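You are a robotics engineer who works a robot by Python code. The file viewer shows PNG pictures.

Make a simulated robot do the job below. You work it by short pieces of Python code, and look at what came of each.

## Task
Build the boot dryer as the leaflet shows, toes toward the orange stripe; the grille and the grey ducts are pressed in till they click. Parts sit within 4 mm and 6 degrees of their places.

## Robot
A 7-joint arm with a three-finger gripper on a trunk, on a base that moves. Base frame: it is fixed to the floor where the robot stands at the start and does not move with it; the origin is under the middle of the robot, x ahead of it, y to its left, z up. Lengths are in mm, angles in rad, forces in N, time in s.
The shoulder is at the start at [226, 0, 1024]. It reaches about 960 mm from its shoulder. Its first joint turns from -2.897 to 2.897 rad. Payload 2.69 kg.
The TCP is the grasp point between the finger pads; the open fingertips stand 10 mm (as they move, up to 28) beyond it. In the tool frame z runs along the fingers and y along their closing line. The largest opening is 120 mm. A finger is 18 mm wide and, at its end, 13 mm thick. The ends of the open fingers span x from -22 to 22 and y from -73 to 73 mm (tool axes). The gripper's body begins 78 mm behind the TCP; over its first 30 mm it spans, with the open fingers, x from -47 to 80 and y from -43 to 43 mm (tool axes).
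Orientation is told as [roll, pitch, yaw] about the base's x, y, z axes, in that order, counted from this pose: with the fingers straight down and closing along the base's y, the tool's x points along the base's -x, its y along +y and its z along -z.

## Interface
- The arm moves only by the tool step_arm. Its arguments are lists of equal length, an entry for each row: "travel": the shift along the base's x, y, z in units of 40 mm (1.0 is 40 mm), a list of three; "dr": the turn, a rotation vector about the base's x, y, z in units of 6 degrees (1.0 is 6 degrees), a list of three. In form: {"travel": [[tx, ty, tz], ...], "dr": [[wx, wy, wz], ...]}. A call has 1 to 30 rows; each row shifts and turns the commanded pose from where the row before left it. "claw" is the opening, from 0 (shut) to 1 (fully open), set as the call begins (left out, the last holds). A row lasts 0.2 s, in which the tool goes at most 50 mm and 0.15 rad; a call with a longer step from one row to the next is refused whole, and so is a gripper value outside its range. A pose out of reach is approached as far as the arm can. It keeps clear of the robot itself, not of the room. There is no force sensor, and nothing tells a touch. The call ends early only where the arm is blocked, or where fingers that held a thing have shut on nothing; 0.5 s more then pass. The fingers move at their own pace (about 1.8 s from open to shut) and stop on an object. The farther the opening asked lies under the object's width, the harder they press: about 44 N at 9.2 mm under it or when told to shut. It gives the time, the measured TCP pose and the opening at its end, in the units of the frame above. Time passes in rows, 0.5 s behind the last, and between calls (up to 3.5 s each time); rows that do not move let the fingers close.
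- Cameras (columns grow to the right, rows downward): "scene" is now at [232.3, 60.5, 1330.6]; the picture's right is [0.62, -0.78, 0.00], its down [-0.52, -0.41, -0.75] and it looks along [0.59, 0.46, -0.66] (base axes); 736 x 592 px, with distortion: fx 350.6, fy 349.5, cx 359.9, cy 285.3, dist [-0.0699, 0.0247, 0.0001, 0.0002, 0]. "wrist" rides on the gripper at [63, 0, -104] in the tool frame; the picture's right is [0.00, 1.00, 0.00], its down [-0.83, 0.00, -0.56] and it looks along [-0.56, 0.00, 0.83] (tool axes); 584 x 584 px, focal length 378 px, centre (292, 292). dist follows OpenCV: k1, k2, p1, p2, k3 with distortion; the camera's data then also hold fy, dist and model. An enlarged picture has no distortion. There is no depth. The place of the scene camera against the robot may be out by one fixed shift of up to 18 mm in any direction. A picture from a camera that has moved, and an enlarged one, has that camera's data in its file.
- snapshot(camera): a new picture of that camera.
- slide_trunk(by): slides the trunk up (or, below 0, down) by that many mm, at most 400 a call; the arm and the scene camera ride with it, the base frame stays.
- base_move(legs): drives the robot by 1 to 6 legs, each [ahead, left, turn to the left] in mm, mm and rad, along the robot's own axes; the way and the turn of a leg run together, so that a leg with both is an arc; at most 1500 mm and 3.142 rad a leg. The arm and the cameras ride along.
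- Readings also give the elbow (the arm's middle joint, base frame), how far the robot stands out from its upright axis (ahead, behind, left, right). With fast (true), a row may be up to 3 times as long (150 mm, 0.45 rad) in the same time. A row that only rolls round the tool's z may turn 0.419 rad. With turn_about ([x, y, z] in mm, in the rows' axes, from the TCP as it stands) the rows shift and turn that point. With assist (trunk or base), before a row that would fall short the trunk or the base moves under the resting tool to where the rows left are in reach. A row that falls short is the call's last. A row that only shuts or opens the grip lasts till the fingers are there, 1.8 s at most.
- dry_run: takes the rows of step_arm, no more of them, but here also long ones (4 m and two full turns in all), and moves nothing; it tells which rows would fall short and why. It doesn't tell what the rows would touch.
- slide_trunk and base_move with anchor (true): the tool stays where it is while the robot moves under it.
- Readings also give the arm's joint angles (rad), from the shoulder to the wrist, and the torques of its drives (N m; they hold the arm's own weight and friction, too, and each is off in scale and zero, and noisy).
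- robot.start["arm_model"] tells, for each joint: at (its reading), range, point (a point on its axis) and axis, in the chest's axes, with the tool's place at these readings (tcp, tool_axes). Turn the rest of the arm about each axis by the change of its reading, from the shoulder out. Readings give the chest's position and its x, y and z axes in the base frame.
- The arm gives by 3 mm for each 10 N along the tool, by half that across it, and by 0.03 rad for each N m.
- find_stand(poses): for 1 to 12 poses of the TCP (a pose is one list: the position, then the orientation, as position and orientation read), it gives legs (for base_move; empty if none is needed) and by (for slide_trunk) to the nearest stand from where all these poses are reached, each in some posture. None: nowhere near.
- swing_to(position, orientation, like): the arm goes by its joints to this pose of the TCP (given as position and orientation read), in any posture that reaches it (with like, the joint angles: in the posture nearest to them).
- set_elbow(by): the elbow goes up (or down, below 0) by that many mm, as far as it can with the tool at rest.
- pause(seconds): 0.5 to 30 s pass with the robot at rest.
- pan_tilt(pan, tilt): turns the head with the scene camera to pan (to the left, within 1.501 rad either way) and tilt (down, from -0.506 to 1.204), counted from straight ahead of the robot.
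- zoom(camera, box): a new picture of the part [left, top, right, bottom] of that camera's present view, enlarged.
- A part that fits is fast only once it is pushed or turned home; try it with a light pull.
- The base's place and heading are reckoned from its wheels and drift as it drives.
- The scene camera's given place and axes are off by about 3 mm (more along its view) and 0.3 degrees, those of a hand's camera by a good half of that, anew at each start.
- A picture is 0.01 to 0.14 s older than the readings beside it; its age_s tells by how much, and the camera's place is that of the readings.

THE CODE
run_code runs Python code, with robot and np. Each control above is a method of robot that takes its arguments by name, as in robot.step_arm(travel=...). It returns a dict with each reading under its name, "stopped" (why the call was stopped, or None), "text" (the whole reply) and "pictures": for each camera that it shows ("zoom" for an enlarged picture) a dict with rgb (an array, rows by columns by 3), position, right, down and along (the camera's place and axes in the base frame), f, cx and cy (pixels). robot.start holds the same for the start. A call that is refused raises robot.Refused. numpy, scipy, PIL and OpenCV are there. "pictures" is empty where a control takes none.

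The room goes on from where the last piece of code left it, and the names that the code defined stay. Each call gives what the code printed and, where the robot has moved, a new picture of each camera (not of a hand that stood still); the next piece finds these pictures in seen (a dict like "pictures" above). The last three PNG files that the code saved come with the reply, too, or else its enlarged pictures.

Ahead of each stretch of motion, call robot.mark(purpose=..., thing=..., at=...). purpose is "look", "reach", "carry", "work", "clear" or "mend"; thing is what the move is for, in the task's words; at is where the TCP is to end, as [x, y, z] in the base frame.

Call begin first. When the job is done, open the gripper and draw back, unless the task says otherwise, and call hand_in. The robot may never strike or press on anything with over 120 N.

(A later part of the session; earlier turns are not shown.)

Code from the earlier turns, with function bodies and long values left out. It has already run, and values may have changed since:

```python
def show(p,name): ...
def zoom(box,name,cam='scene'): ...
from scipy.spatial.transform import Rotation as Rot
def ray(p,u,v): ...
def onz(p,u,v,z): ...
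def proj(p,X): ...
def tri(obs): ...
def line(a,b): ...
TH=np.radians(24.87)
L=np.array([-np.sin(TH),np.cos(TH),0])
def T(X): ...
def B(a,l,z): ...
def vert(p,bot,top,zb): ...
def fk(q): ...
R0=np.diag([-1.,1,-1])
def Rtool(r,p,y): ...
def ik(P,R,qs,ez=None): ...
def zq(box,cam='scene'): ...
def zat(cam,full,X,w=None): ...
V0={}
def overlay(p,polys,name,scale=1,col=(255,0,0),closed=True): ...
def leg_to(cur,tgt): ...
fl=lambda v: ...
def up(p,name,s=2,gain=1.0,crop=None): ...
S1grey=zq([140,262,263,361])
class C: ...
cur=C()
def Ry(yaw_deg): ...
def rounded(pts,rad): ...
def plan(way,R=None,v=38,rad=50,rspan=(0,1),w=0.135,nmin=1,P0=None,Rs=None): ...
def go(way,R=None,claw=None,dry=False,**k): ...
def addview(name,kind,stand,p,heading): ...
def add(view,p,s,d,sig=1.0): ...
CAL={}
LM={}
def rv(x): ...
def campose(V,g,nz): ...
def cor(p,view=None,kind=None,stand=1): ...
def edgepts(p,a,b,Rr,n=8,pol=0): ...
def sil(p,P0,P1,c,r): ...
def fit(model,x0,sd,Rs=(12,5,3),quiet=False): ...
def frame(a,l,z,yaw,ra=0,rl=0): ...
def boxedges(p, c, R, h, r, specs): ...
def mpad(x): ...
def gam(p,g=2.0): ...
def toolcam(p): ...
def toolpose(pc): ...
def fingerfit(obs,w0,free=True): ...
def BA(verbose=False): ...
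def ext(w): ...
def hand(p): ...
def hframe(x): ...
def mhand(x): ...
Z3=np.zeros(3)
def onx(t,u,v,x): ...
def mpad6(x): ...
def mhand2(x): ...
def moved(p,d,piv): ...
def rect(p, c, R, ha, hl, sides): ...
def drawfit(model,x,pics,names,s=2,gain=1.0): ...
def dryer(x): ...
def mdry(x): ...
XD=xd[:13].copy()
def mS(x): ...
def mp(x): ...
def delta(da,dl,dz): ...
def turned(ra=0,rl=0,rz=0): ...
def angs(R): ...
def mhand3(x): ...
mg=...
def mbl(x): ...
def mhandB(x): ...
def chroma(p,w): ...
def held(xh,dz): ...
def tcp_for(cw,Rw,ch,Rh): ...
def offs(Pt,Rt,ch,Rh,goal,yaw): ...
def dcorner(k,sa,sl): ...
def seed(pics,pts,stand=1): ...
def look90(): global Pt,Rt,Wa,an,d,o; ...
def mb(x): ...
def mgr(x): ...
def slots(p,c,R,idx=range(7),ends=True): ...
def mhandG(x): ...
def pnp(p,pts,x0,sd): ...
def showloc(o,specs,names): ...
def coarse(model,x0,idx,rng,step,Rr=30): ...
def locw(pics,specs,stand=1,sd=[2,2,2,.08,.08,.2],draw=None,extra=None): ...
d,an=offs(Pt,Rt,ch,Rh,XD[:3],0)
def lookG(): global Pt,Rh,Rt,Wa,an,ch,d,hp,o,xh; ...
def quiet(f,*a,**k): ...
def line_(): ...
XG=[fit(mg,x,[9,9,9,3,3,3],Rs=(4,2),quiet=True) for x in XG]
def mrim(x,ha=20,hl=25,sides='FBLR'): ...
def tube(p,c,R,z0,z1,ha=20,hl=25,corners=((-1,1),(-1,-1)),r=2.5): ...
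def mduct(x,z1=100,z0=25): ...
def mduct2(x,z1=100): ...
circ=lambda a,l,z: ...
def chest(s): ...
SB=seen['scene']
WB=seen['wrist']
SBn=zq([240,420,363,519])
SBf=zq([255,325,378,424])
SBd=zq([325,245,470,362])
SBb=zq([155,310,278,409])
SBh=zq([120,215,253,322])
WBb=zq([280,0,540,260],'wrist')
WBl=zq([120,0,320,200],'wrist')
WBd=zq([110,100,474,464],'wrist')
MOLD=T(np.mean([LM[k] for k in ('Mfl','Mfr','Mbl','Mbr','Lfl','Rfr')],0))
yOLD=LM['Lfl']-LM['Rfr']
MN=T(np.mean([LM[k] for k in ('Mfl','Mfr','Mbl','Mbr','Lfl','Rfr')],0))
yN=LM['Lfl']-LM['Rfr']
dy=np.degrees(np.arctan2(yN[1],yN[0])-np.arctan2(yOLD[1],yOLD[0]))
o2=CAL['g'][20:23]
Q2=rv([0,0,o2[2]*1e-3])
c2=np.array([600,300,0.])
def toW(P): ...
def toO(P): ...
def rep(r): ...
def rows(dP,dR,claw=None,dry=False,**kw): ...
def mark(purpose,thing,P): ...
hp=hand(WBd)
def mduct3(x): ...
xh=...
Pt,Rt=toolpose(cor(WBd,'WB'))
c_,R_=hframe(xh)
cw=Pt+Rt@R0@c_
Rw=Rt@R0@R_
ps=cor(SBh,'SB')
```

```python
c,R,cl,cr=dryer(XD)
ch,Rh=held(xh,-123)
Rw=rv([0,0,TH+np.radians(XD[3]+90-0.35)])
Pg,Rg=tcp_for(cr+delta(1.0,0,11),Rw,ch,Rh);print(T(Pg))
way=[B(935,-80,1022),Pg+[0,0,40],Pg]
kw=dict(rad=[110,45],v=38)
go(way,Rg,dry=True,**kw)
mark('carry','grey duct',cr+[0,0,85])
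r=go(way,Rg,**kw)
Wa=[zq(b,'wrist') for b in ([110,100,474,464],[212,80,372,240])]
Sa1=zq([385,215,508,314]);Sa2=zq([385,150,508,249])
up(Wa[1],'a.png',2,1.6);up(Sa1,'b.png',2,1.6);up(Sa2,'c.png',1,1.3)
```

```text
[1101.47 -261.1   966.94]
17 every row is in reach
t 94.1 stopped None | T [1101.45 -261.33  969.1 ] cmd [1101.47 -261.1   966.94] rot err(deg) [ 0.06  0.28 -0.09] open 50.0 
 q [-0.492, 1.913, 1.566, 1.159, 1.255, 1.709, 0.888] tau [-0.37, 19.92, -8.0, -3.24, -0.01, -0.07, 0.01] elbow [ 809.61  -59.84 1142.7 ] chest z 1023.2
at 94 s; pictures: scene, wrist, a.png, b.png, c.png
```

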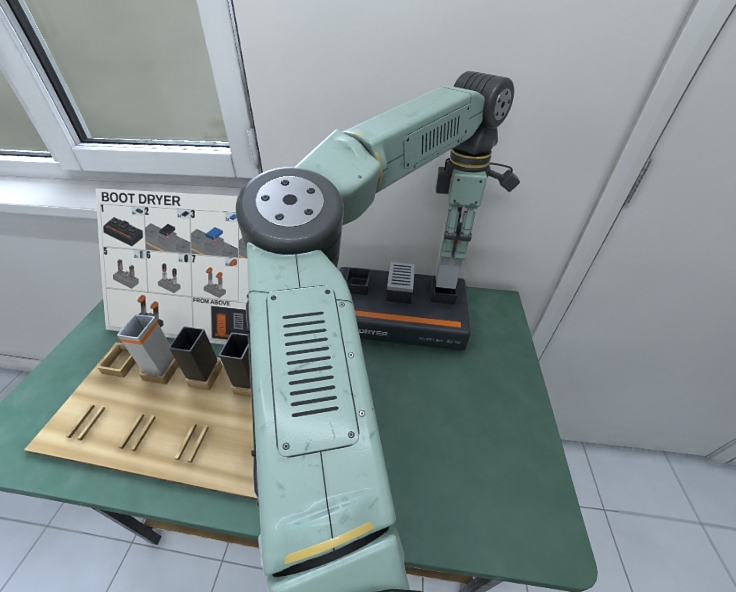

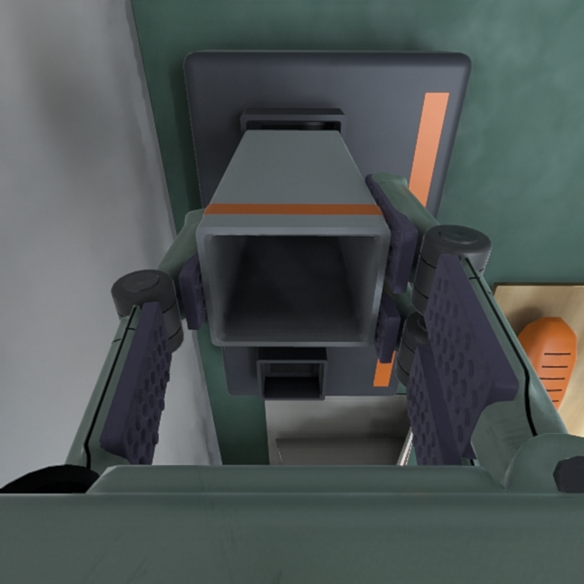

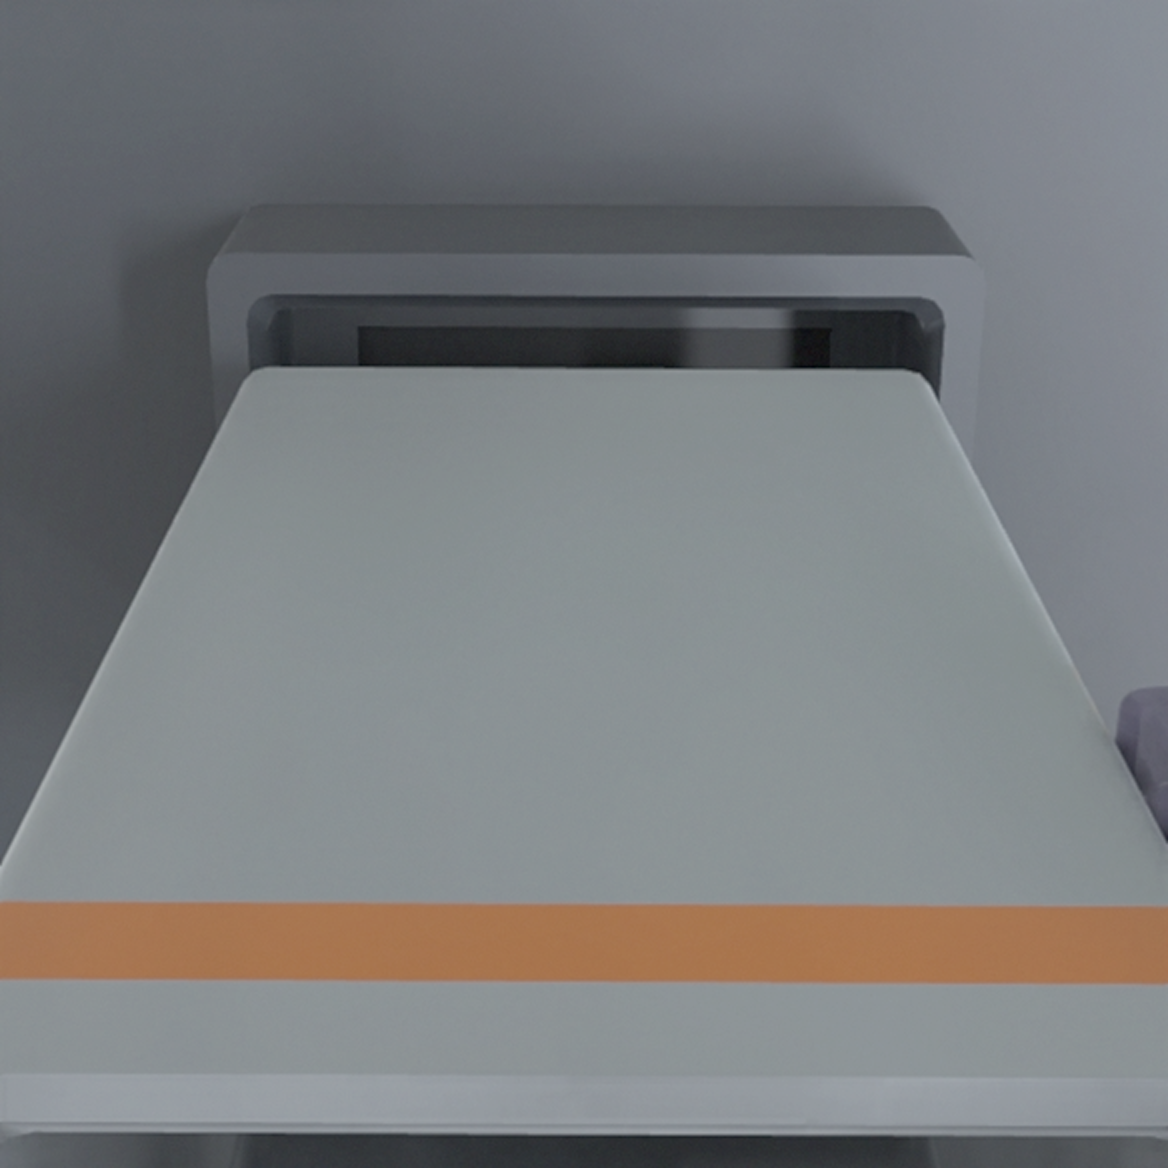

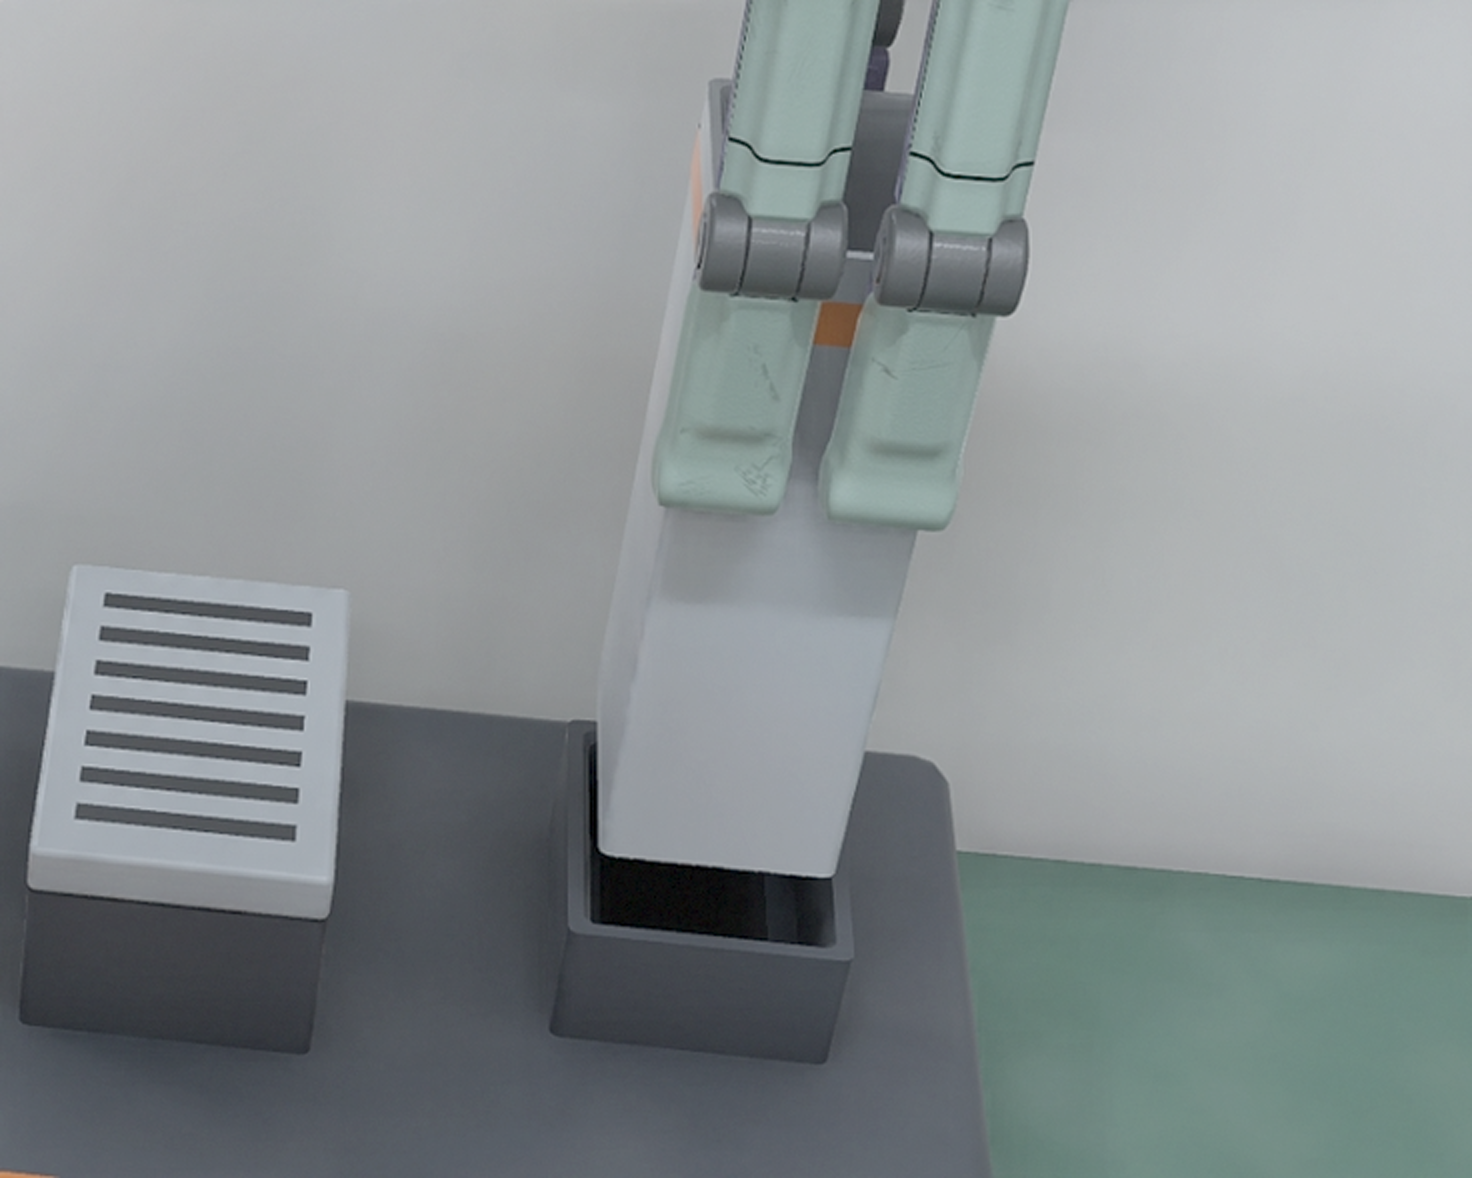

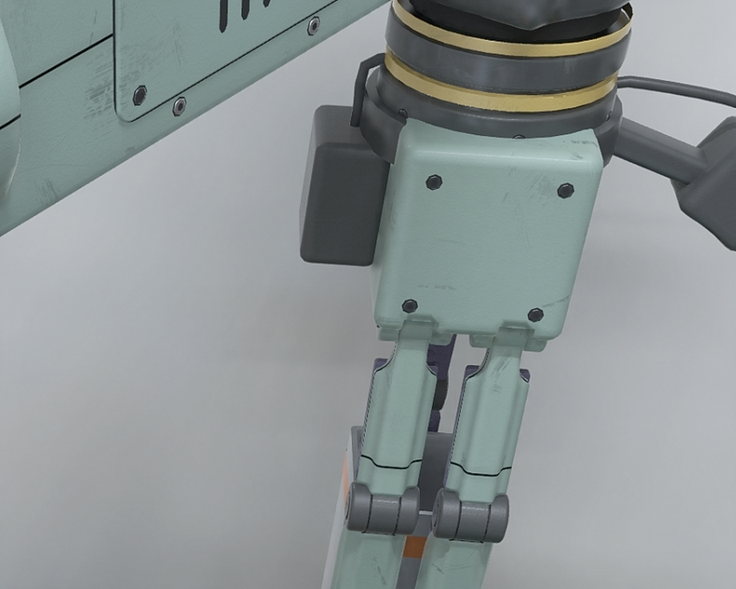

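```python
def locs(pics,extra=None):
    ps_=[gam(cor(p,'SB'),1.6) for p in pics];c,R,cl,cr=dryer(XD);cg=c+[0,0,9.95]
    def m(x):
        q=moved(ps_[0],np.r_[x[0]*L+[0,0,x[1]],0,0,0],Z3);return slots(q,cg,R,[0,3,6])
    x=fit(m,coarse(m,[0,0],[0,1],[2,2.5],[.2,.2]),[3,3],Rs=(3,2),quiet=True);print('scene shift',x)
    out=[moved(p,np.r_[x[0]*L+[0,0,x[1]],0,0,0],Z3) for p in ps_]
    for o in out:o.pop('base')
    return out
def tubeW(p,c,R,z0,z1,corners,ha=25,hl=20,r=2.2):
    return tube(p,c,R,-z0,-z1,ha,hl,corners,r)
SPR=[dict(Lo='R',Li='RFB'),dict(Ro=['R',('B',-.85,-.6)],Ri=['R',('F',-.88,-.72),('B',-.88,-.75)])]
o,Pt,Rt=locw(Wa,SPR,stand=2,draw=['a.png','b.png'])
s1,=locs([Sa1])
def mD(x):
    c,R=frame(*x[:6]);Ld=x[6];top=c+R[:,2]*Ld
    E=rect(o[0],top,R,25,20,'RL')+rect(o[0],top,R,23.1,18.1,'FB')+rect(o[1],c,R,25,20,'R')+tubeW(o[1],c,R,3,65,[(1,-1),(-1,-1)])
    E+=rect(s1,c,R,25,20,'F')+rect(s1,c,R,25,20,[('L',-.85,.5)])+tubeW(s1,c,R,3,60,[(-1,-1)])+rect(s1,top,R,25,20,[('B',-.4,-.05)])
    return E
cb=T(Pt+Rt@R0@ch);print(cb)
xq=fit(mD,coarse(mD,list(cb)+[XD[3],0,0.2,123],[0,1,2,6],[1,1,1.5,1.5],[.2,.2,.3,.3]),[3,3,3,2,1,1,2],Rs=(3,2))
drawfit(mD,xq,[s1],['c.png'],s=1)
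print('to go',T(cr)-xq[:3],'yaw',XD[3]-xq[3])
```

```text
x [ 1.24  0.35 -0.23  0.01  0.    0.09] 
 edges [(8, 0.3), (8, 0.0), (8, 0.1), (8, -0.1), (8, -0.5), (8, -0.4), (8, 0.5), (8, -0.3), (8, 0.7)]
tool [1101.59 -259.8   969.87] cmd [1101.47 -261.1   966.94] rot [-0.01  0.3   0.34]
scene shift [-0.05 -0.19]
[1100.93 -260.72  860.04]
x [1101.19 -260.88  859.52   -0.73   -0.02    0.19  123.7 ] 
 edges [(8, -0.2), (8, 0.1), (8, -0.0), (8, -0.2), (8, -0.5), (8, 0.3), (8, -0.2), (8, -0.4), (8, 0.5), (8, 0.1), (7, 0.1)]
to go [ -0.82  -1.13 -13.42] yaw 0.10361121004360141
at 94 s; pictures: a.png, b.png, c.png
```

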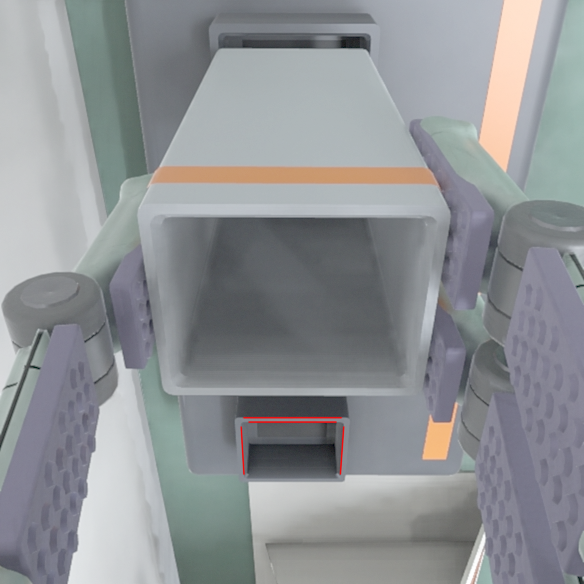

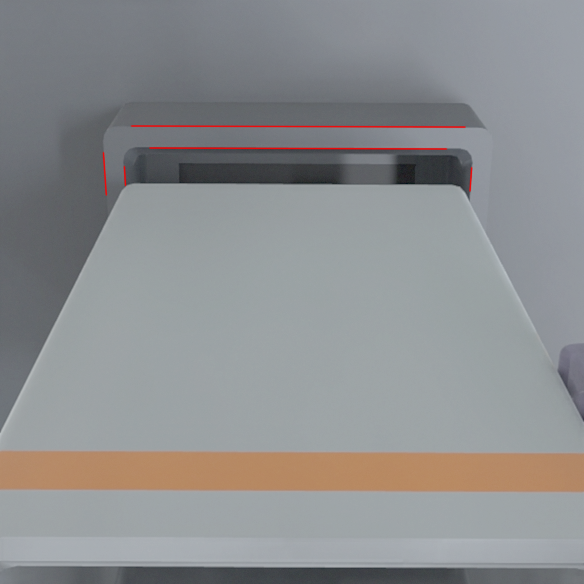

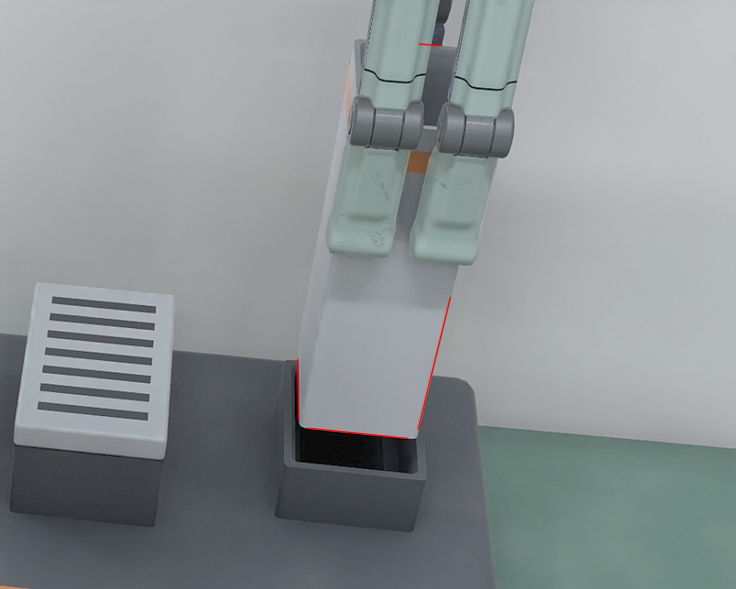

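```python
def inhand(xq,Pt,Rt):
    c,R=frame(*xq[:6]);RH=Rt@R0;return RH.T@(c-Pt),RH.T@R
ch,Rh=inhand(xq,Pt,Rt);print(ch)
r=go([cur.P+delta(-0.6,-0.8,-6),cur.P+delta(-0.6,-0.8,-15)],turned(0,-0.1,0),v=6,rad=3,rspan=(0,.5))
def lookD(SP,goal):
    global Wa,o,Pt,Rt,d,an
    Wa=[zq(b,'wrist') for b in ([110,100,474,464],[212,80,372,240])]
    o,Pt,Rt=locw(Wa,SP,stand=2,draw=['a.png','b.png'])
    d,an=offs(Pt,Rt,ch,Rh,T(goal),0)
    u,v=proj(SB,goal)[0]
    up(zq([u-61,v-65,u+62,v+34]),'c.png',1,1.5)
SPR2=[dict(Lo='R',Li='RFB'),dict(Ro=['R',('B',-.85,-.6),('F',-.85,-.6)],Ri=['R'])]
lookD(SPR2,cr)
```

```text
[  -0.95    0.14 -110.35]
t 95.3 stopped None | T [1101.46 -261.56  952.  ] cmd [1100.87 -261.9   951.94] rot err(deg) [0.06 0.38 0.03] open 50.0 
 q [-0.499, 1.894, 1.576, 1.19, 1.267, 1.682, 0.873] tau [-0.25, 20.33, -8.02, -3.25, -0.06, -0.08, 0.03] elbow [ 809.87  -56.43 1135.7 ] chest z 1023.2
x [ 0.37 -0.11 -0.24 -0.02 -0.01  0.14] 
 edges [(8, -0.0), (8, -0.3), (8, -0.0), (8, -0.0), (8, -0.5), (8, -0.2), (8, 0.2), (8, 0.7)]
tool [1100.48 -261.37  953.63] cmd [1100.87 -261.9   951.94] rot [0.01 0.3  0.39]
part [1100.28 -262.41  843.28] to go [0.1  0.4  2.83] yaw,ra,rl [-0.68  0.01  0.09] (dryer yaw -0.63 )
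at 95 s; pictures: scene, wrist, a.png, b.png, c.png
```

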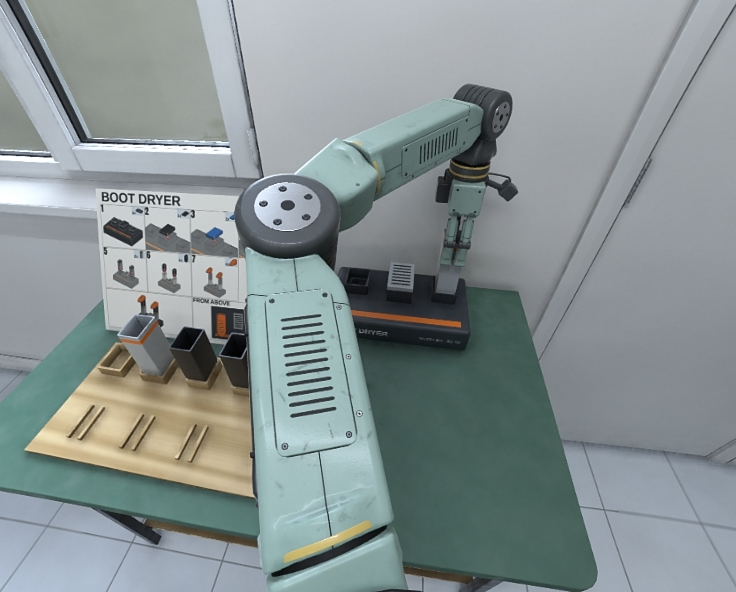

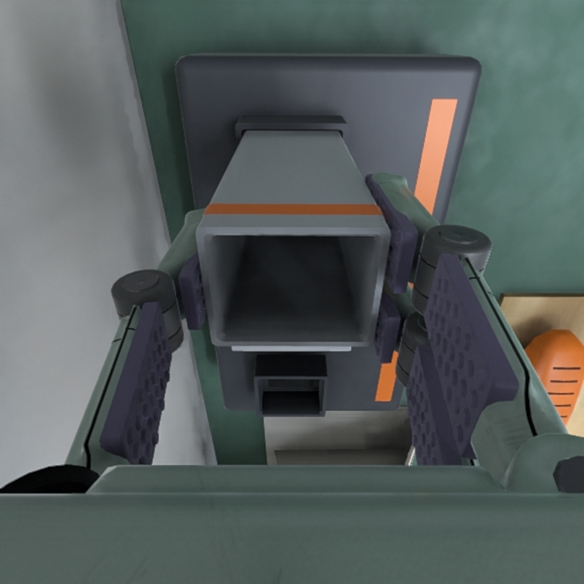

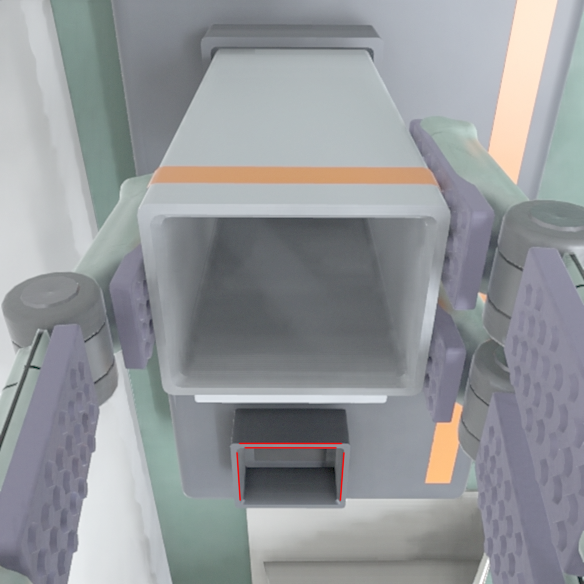

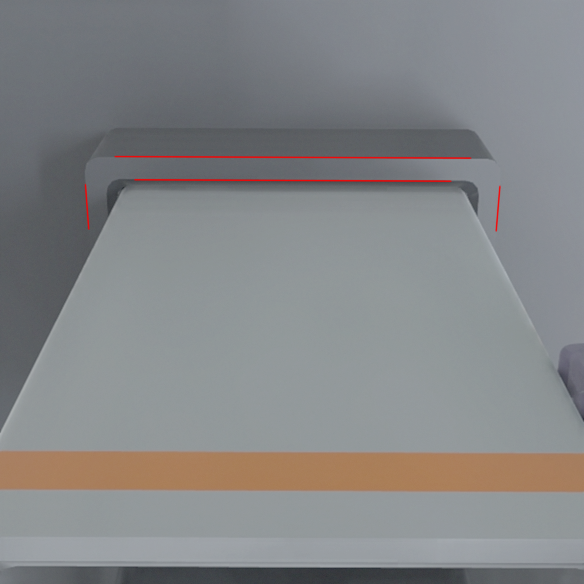

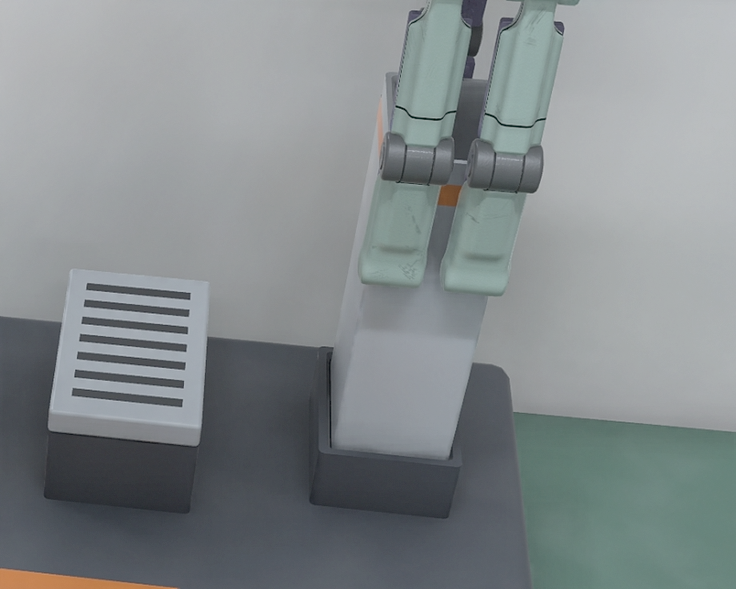

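```python
def line_():
    print('cmd',T(cur.P),'tool',T(Pt),'togo',d,'ang',an,'tau',cur.st['joint torques'],'open',cur.st['opening'])
def slip():
    global hp
    hp=hand(Wa[0])
    def m(x):
        c,R=hframe(x);return rect(hp,c-R[:,2]*ST[0],R,20,25,'F')+rect(hp,c-R[:,2]*ST[1],R,20,25,'F')
    im=np.asarray(Wa[0]['rgb'],float)[:,260:320];g=(im[:,:,0]-im[:,:,2]).mean(1);i=np.where(g>g[120:260].max()/2)[0];i=i[(i>100)&(i<280)];print('stripe rows',i.min(),i.max())
slip()
mark('work','grey duct',cur.P+[0,0,-22])
for dzs in ([-3,-6,-6,-4],[-2.5,-2.5],[-2,-2],[-2,-2]):
    r=quiet(rows,[delta(0,0.05,z) for z in dzs],[Z3]*len(dzs));quiet(lookD,SPR2,cr);line_();slip()
    if r['joint torques'][1]<9:break
```

```text
stripe rows 167 182
cmd [1100.87 -261.7   932.94] tool [1100.14 -261.22  934.14] togo [ 0.43  0.41 22.31] ang [-0.71 -0.08  0.09] tau [0.02, 20.63, -8.04, -3.35, -0.22, 0.26, 0.1] open 50.0
stripe rows 167 182
cmd [1100.87 -261.6   927.94] tool [1100.31 -260.9   932.83] togo [-0.06  0.   23.63] ang [-0.7  -0.03 -0.08] tau [0.75, 16.81, -6.15, -2.51, -0.28, 0.18, 0.05] open 50.0
stripe rows 167 183
cmd [1100.87 -261.5   923.94] tool [1100.27 -260.93  932.8 ] togo [-0.05 -0.01 23.66] ang [-0.69 -0.01 -0.1 ] tau [2.1, 13.52, -4.43, -0.81, -0.99, 0.3, 0.06] open 50.0
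stripe rows 167 183
cmd [1100.87 -261.4   919.94] tool [1100.23 -260.9   932.79] togo [-0.09 -0.   23.67] ang [-0.7  -0.03 -0.14] tau [1.07, 9.84, -1.96, 0.52, -0.88, 0.53, -0.05] open 50.0
stripe rows 167 183
at 98 s; pictures: scene, wrist, a.png, b.png, c.png
```

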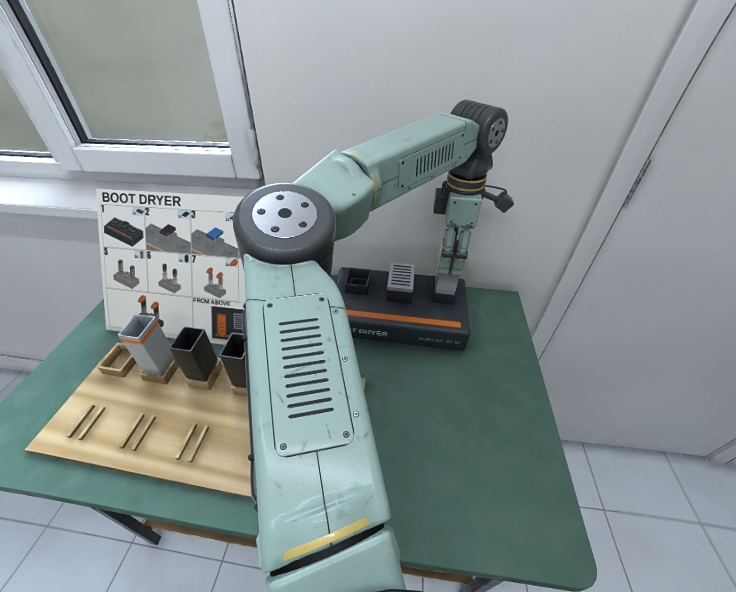

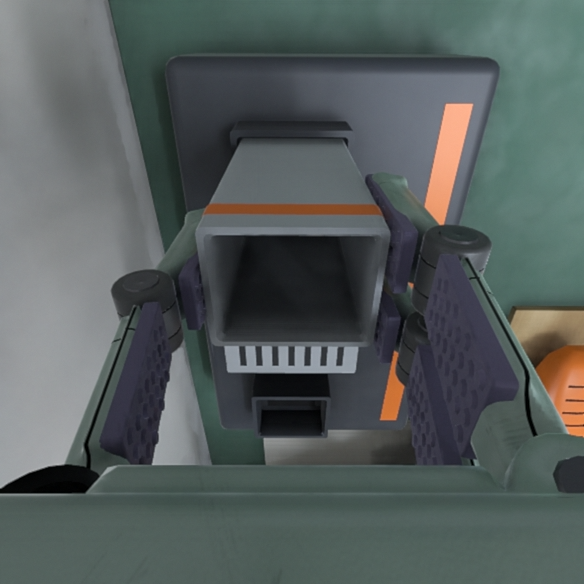

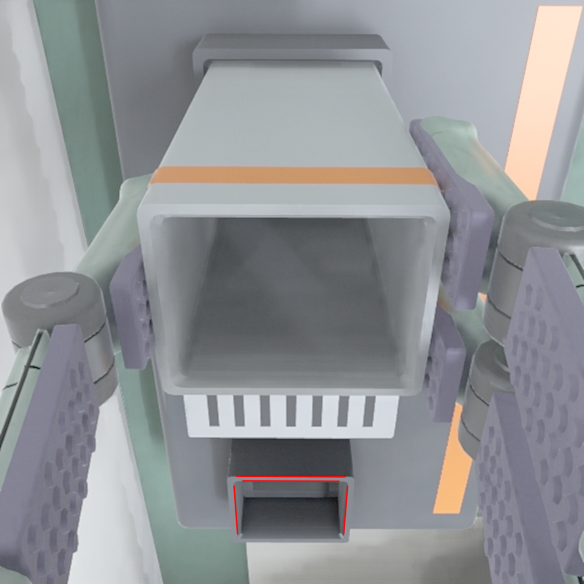

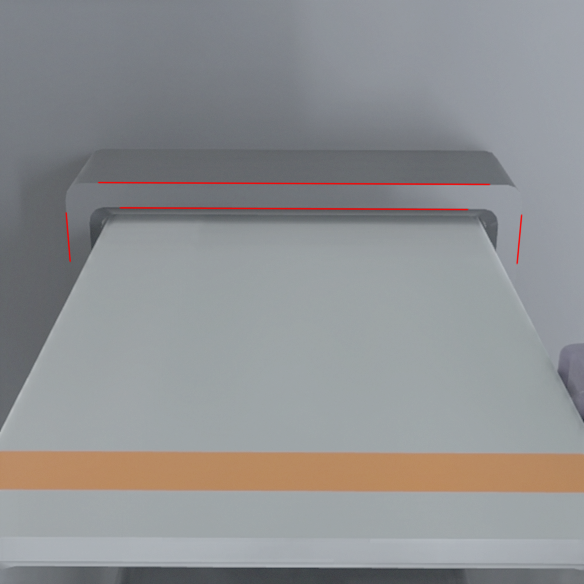

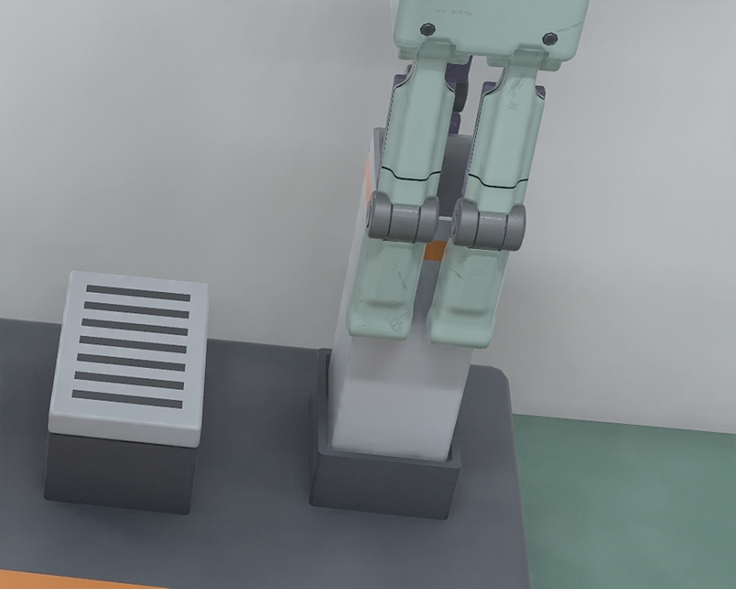

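```python
for dzs in ([3,4,3,1.5],[1.5],[1.0],[0.8]):
    r=quiet(rows,[delta(0,0,z) for z in dzs],[Z3]*len(dzs));quiet(lookD,SPR2,cr);line_()
    if d[2]<23.2 or r['joint torques'][1]>22.3:break
slip()
```

```text
cmd [1100.87 -261.4   931.44] tool [1100.28 -260.92  932.79] togo [-0.17  0.01 23.66] ang [-0.7  -0.02 -0.15] tau [0.86, 21.15, -9.08, -2.47, -0.73, 0.29, -0.01] open 50.0
cmd [1100.87 -261.4   932.94] tool [1100.29 -260.94  932.79] togo [-0.16  0.01 23.67] ang [-0.7  -0.01 -0.14] tau [1.26, 21.88, -9.63, -2.65, -0.79, 0.26, -0.06] open 50.0
cmd [1100.87 -261.4   933.94] tool [1100.3  -260.94  932.78] togo [-0.17  0.01 23.67] ang [-0.7  -0.01 -0.14] tau [1.29, 22.69, -10.41, -3.05, -0.79, 0.23, -0.02] open 50.0
stripe rows 167 183
at 100 s; pictures: scene, wrist, a.png, b.png, c.png
```

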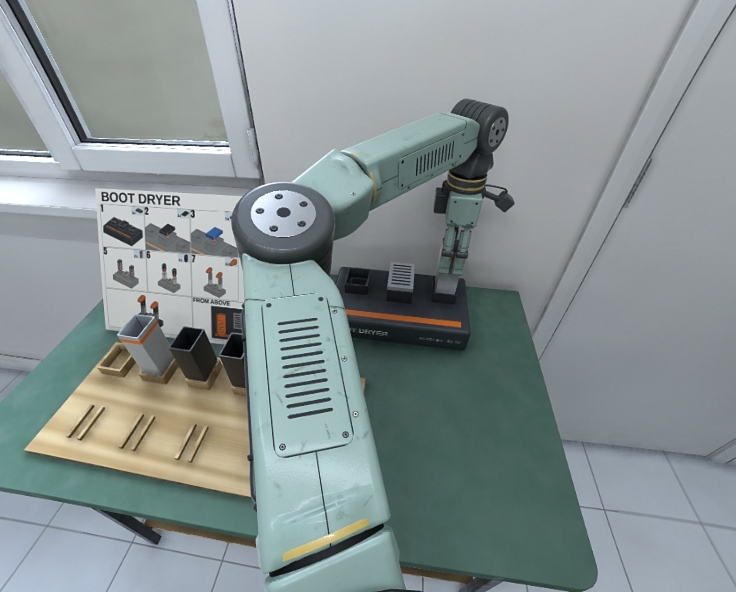

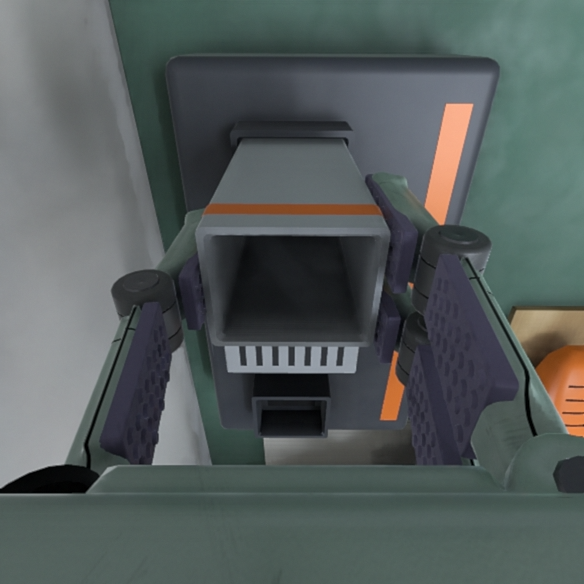

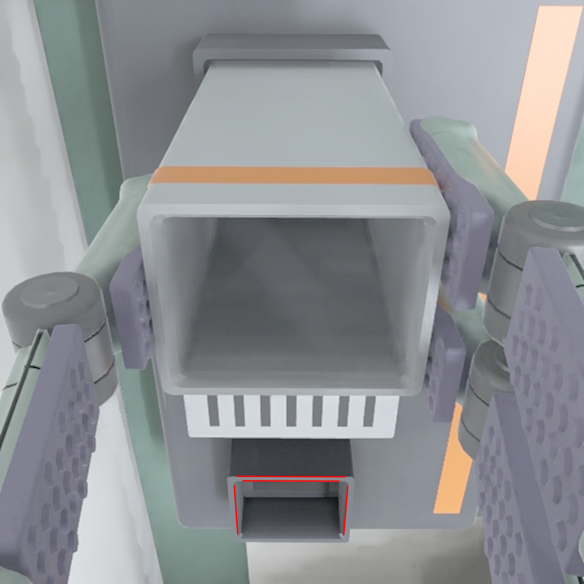

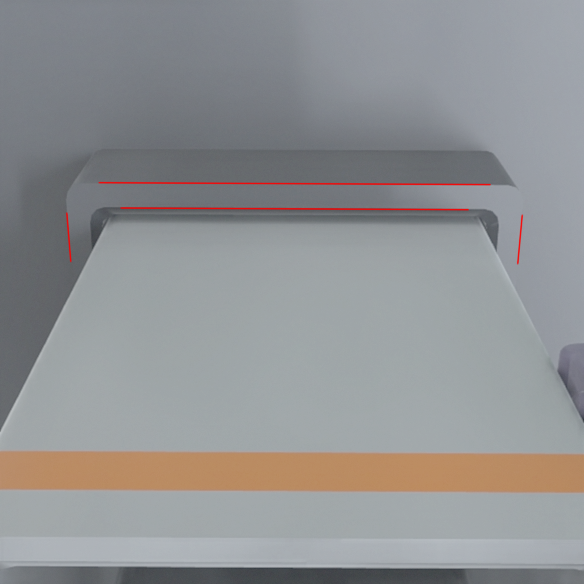

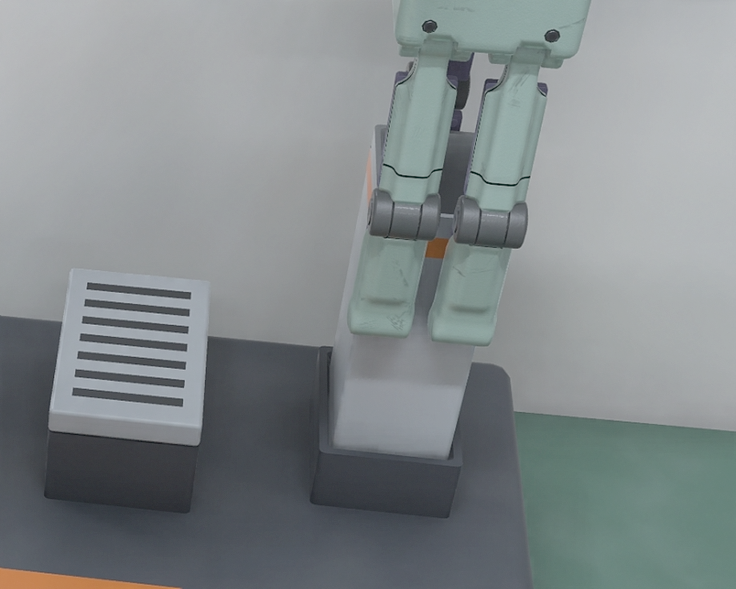

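```python
mark('clear','grey duct',cur.P+[0,0,60])
r=quiet(rows,[Z3],[Z3],claw=68);quiet(lookD,SPR2,cr);line_()
hp=hand(Wa[0]);xh=fit(mduct2,coarse(mduct2,[-1,0,11,0,0,0],[0,1,2],[3,3,3],[.3]*3),[9,9,9,3,.5,.5],Rs=(3,2))
print('duct top',T(Pt+Rt@R0@xh[:3]),T(cr))
pG=cor(S1grey,'S');pG0=cor(V0['grey'],'S0')
g=fit(mg,XG[1],[9,9,9,3,3,3],Rs=(4,2),quiet=True);print(g)
tgt=B(g[0],g[1],g[2]-14);Rg=Ry(90+g[3]-0.35)
way=[cur.P+[0,0,85],B(900,-60,1000),B(g[0]+1,g[1],975),B(g[0]+1,g[1],935)]
kw=dict(rad=[35,120,45],v=45)
mark('reach','grey duct',tgt)
r=go(way,Rg,**kw)
Wc=zq([150,100,440,390],'wrist');hp=hand(Wc)
xh=fit(mduct,coarse(mduct,[0,0,-44,0,0,0],[0,1,2],[5,6,5],[.4]*3),[9,9,9,3,.3,.3],Rs=(3,2))
drawfit(mduct,xh,[hp],['a.png'],s=1)
```

```text
cmd [1100.87 -261.4   933.94] tool [1099.12 -261.69  936.32] togo [ 0.98  0.9  20.13] ang [-0.71 -0.08 -0.16] tau [0.19, 19.42, -8.06, -3.76, -0.01, 0.1, 0.08] open 68.0
x [-0.05 -1.27  9.88 -0.31  0.2   0.33] 
 edges [(8, -0.8), (8, -0.2), (8, -0.0), (8, 0.1), (8, 1.3), (8, 0.1), (8, -0.0), (7, -0.0), (8, 0.2), (8, -0.0)]
duct top [1100.36 -261.73  946.21] [1100.37 -262.01  846.11]
[865.25 268.53 891.93  -0.94  50.12  40.14]
t 104.9 stopped None | T [865.53 267.75 935.8 ] cmd [866.25 268.53 935.  ] rot err(deg) [-0.    0.    0.48] open 68.0 
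 q [-1.576, 1.749, 1.401, 1.351, 1.429, 1.773, 1.773] tau [-0.18, 19.71, -8.61, -1.56, 0.04, -0.05, 0.01] elbow [ 529.2   167.69 1092.6 ] chest z 1024.5
x [  0.39  -0.28 -43.63  -0.25   0.01   0.16] 
 edges [(8, 0.2), (8, -0.0), (8, 0.5), (8, -0.3), (2, -0.6), (8, 0.1), (6, -0.4), (8, 0.1), (8, 0.2), (8, -0.2)]
at 105 s; pictures: scene, wrist, b.png, c.png, a.png
```

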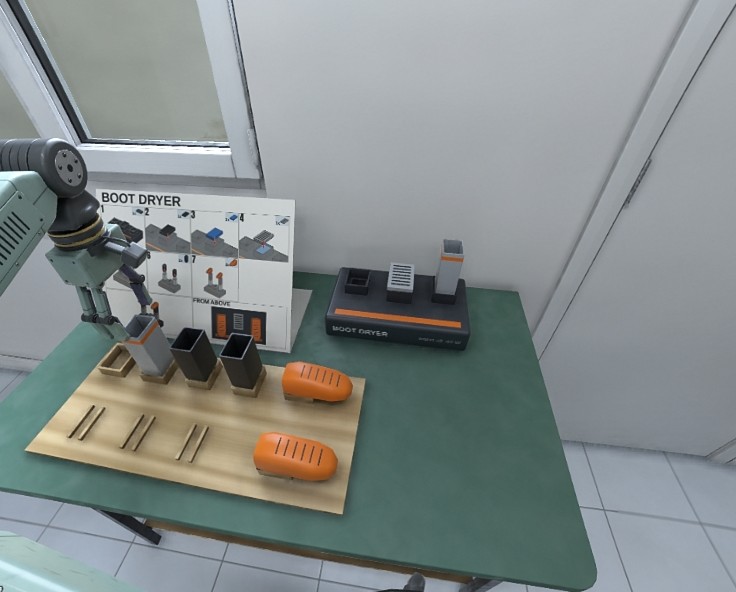

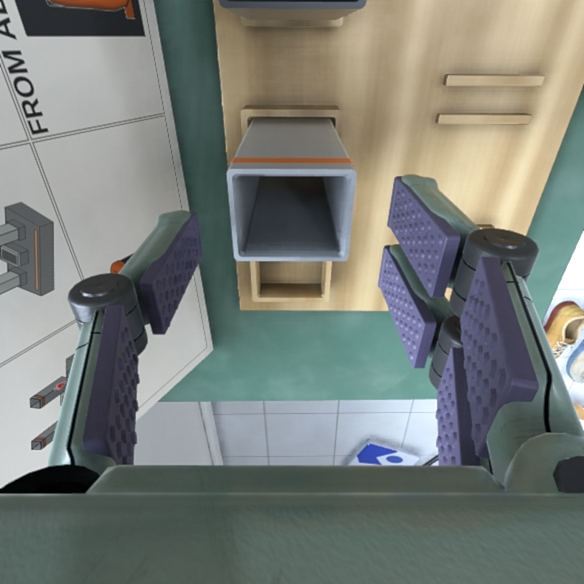

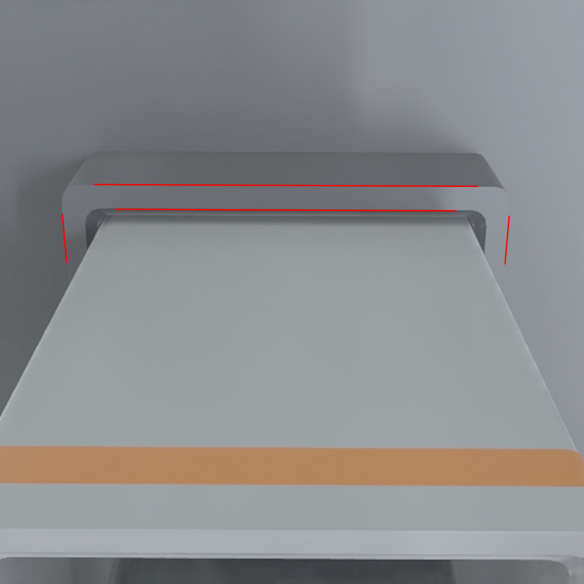

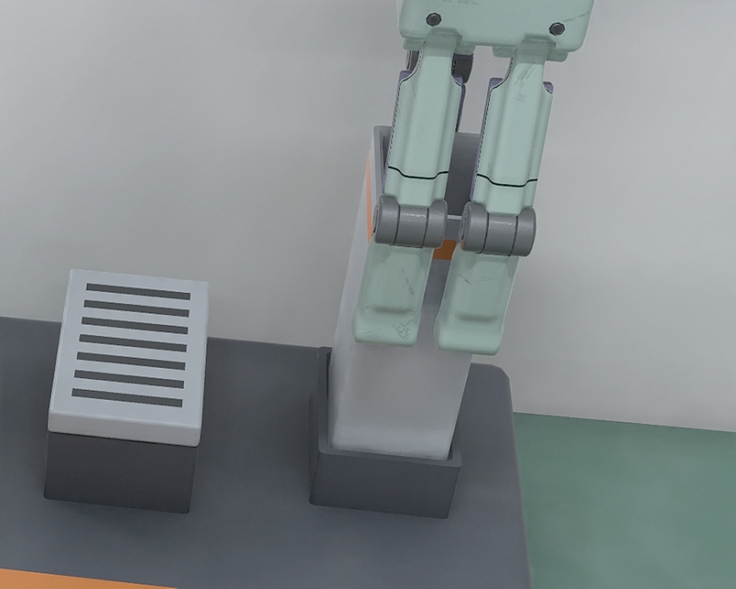

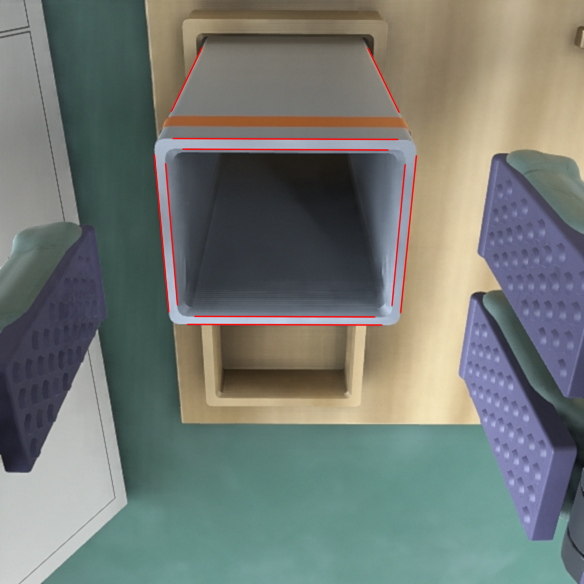

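```python
SC=zq([385,215,508,314])
r=go([cur.P+delta(0,0,-57.5)],v=18)
r=rows([Z3],[Z3],claw=42)
assert abs(r['opening']-50)<1.5
Wc=zq([110,100,474,464],'wrist');hp=hand(Wc)
xh=fit(mduct2,coarse(mduct2,[0,0,14,0,0,0],[0,1,2],[3,3,3],[.3]*3),[9,9,9,3,.5,.5],Rs=(3,2))
assert abs(xh[0])<3 and abs(xh[2]-14)<3
ch,Rh=held([xh[0],0.1,xh[2],-0.2,0.05,0],-123.7)
Rw=rv([0,0,TH+np.radians(XD[3]+90-0.35)])
Pg,Rg=tcp_for(cl+delta(0.4,-0.5,9),Rw,ch,Rh);print(T(Pg))
way=[cur.P+[0,0,150],B(895,-75,1022),Pg+[0,0,40],Pg]
kw=dict(rad=[30,100,45],v=38)
go(way,Rg,dry=True,**kw)
mark('carry','grey duct',cl+[0,0,86])
r=go(way,Rg,**kw)
Wa=[zq(b,'wrist') for b in ([110,100,474,464],[212,80,372,240],[200,0,390,190])]
Sa1=zq([298,205,421,304])
up(Wa[2],'a.png',2,1.6);up(Sa1,'b.png',2,1.6)
```

```text
t 106.4 stopped None | T [866.3  268.94 875.6 ] cmd [866.25 268.53 877.5 ] rot err(deg) [-0.    0.    0.48] open 68.0 
 q [-1.593, 1.672, 1.463, 1.403, 1.487, 1.693, 1.761] tau [-0.38, 18.86, -8.95, -1.55, 0.04, -0.02, 0.08] elbow [ 523.48  172.   1066.2 ] chest z 1024.5
t 107.6 stopped None | T [866.79 269.04 877.8 ] cmd [866.25 268.53 877.5 ] rot err(deg) [-0.06  0.06  0.2 ] open 50.1 
 q [-1.593, 1.674, 1.463, 1.403, 1.487, 1.695, 1.766] tau [-0.05, 19.16, -8.93, -1.3, 0.03, -0.04, 0.07] elbow [ 523.48  172.   1066.2 ] chest z 1024.5
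x [-1.    0.05 14.48 -0.13 -0.01  0.41] 
 edges [(8, -0.5), (8, 0.0), (8, 0.2), (8, -0.2), (8, 1.0), (8, -0.0), (8, 0.0), (8, 0.1), (8, 0.1), (8, -0.3)]
[1102.92  -78.01  964.33]
21 every row is in reach
t 112.4 stopped None | T [1100.32  -81.27  965.2 ] cmd [1102.92  -78.01  964.33] rot err(deg) [0.12 0.11 0.2 ] open 50.1 
 q [-0.775, 1.887, 1.543, 1.148, 1.292, 1.726, 1.176] tau [-0.25, 20.12, -8.08, -3.51, -0.01, 0.11, 0.09] elbow [ 761.29   23.29 1138.1 ] chest z 1023.5
at 112 s; pictures: scene, wrist, a.png, b.png
```

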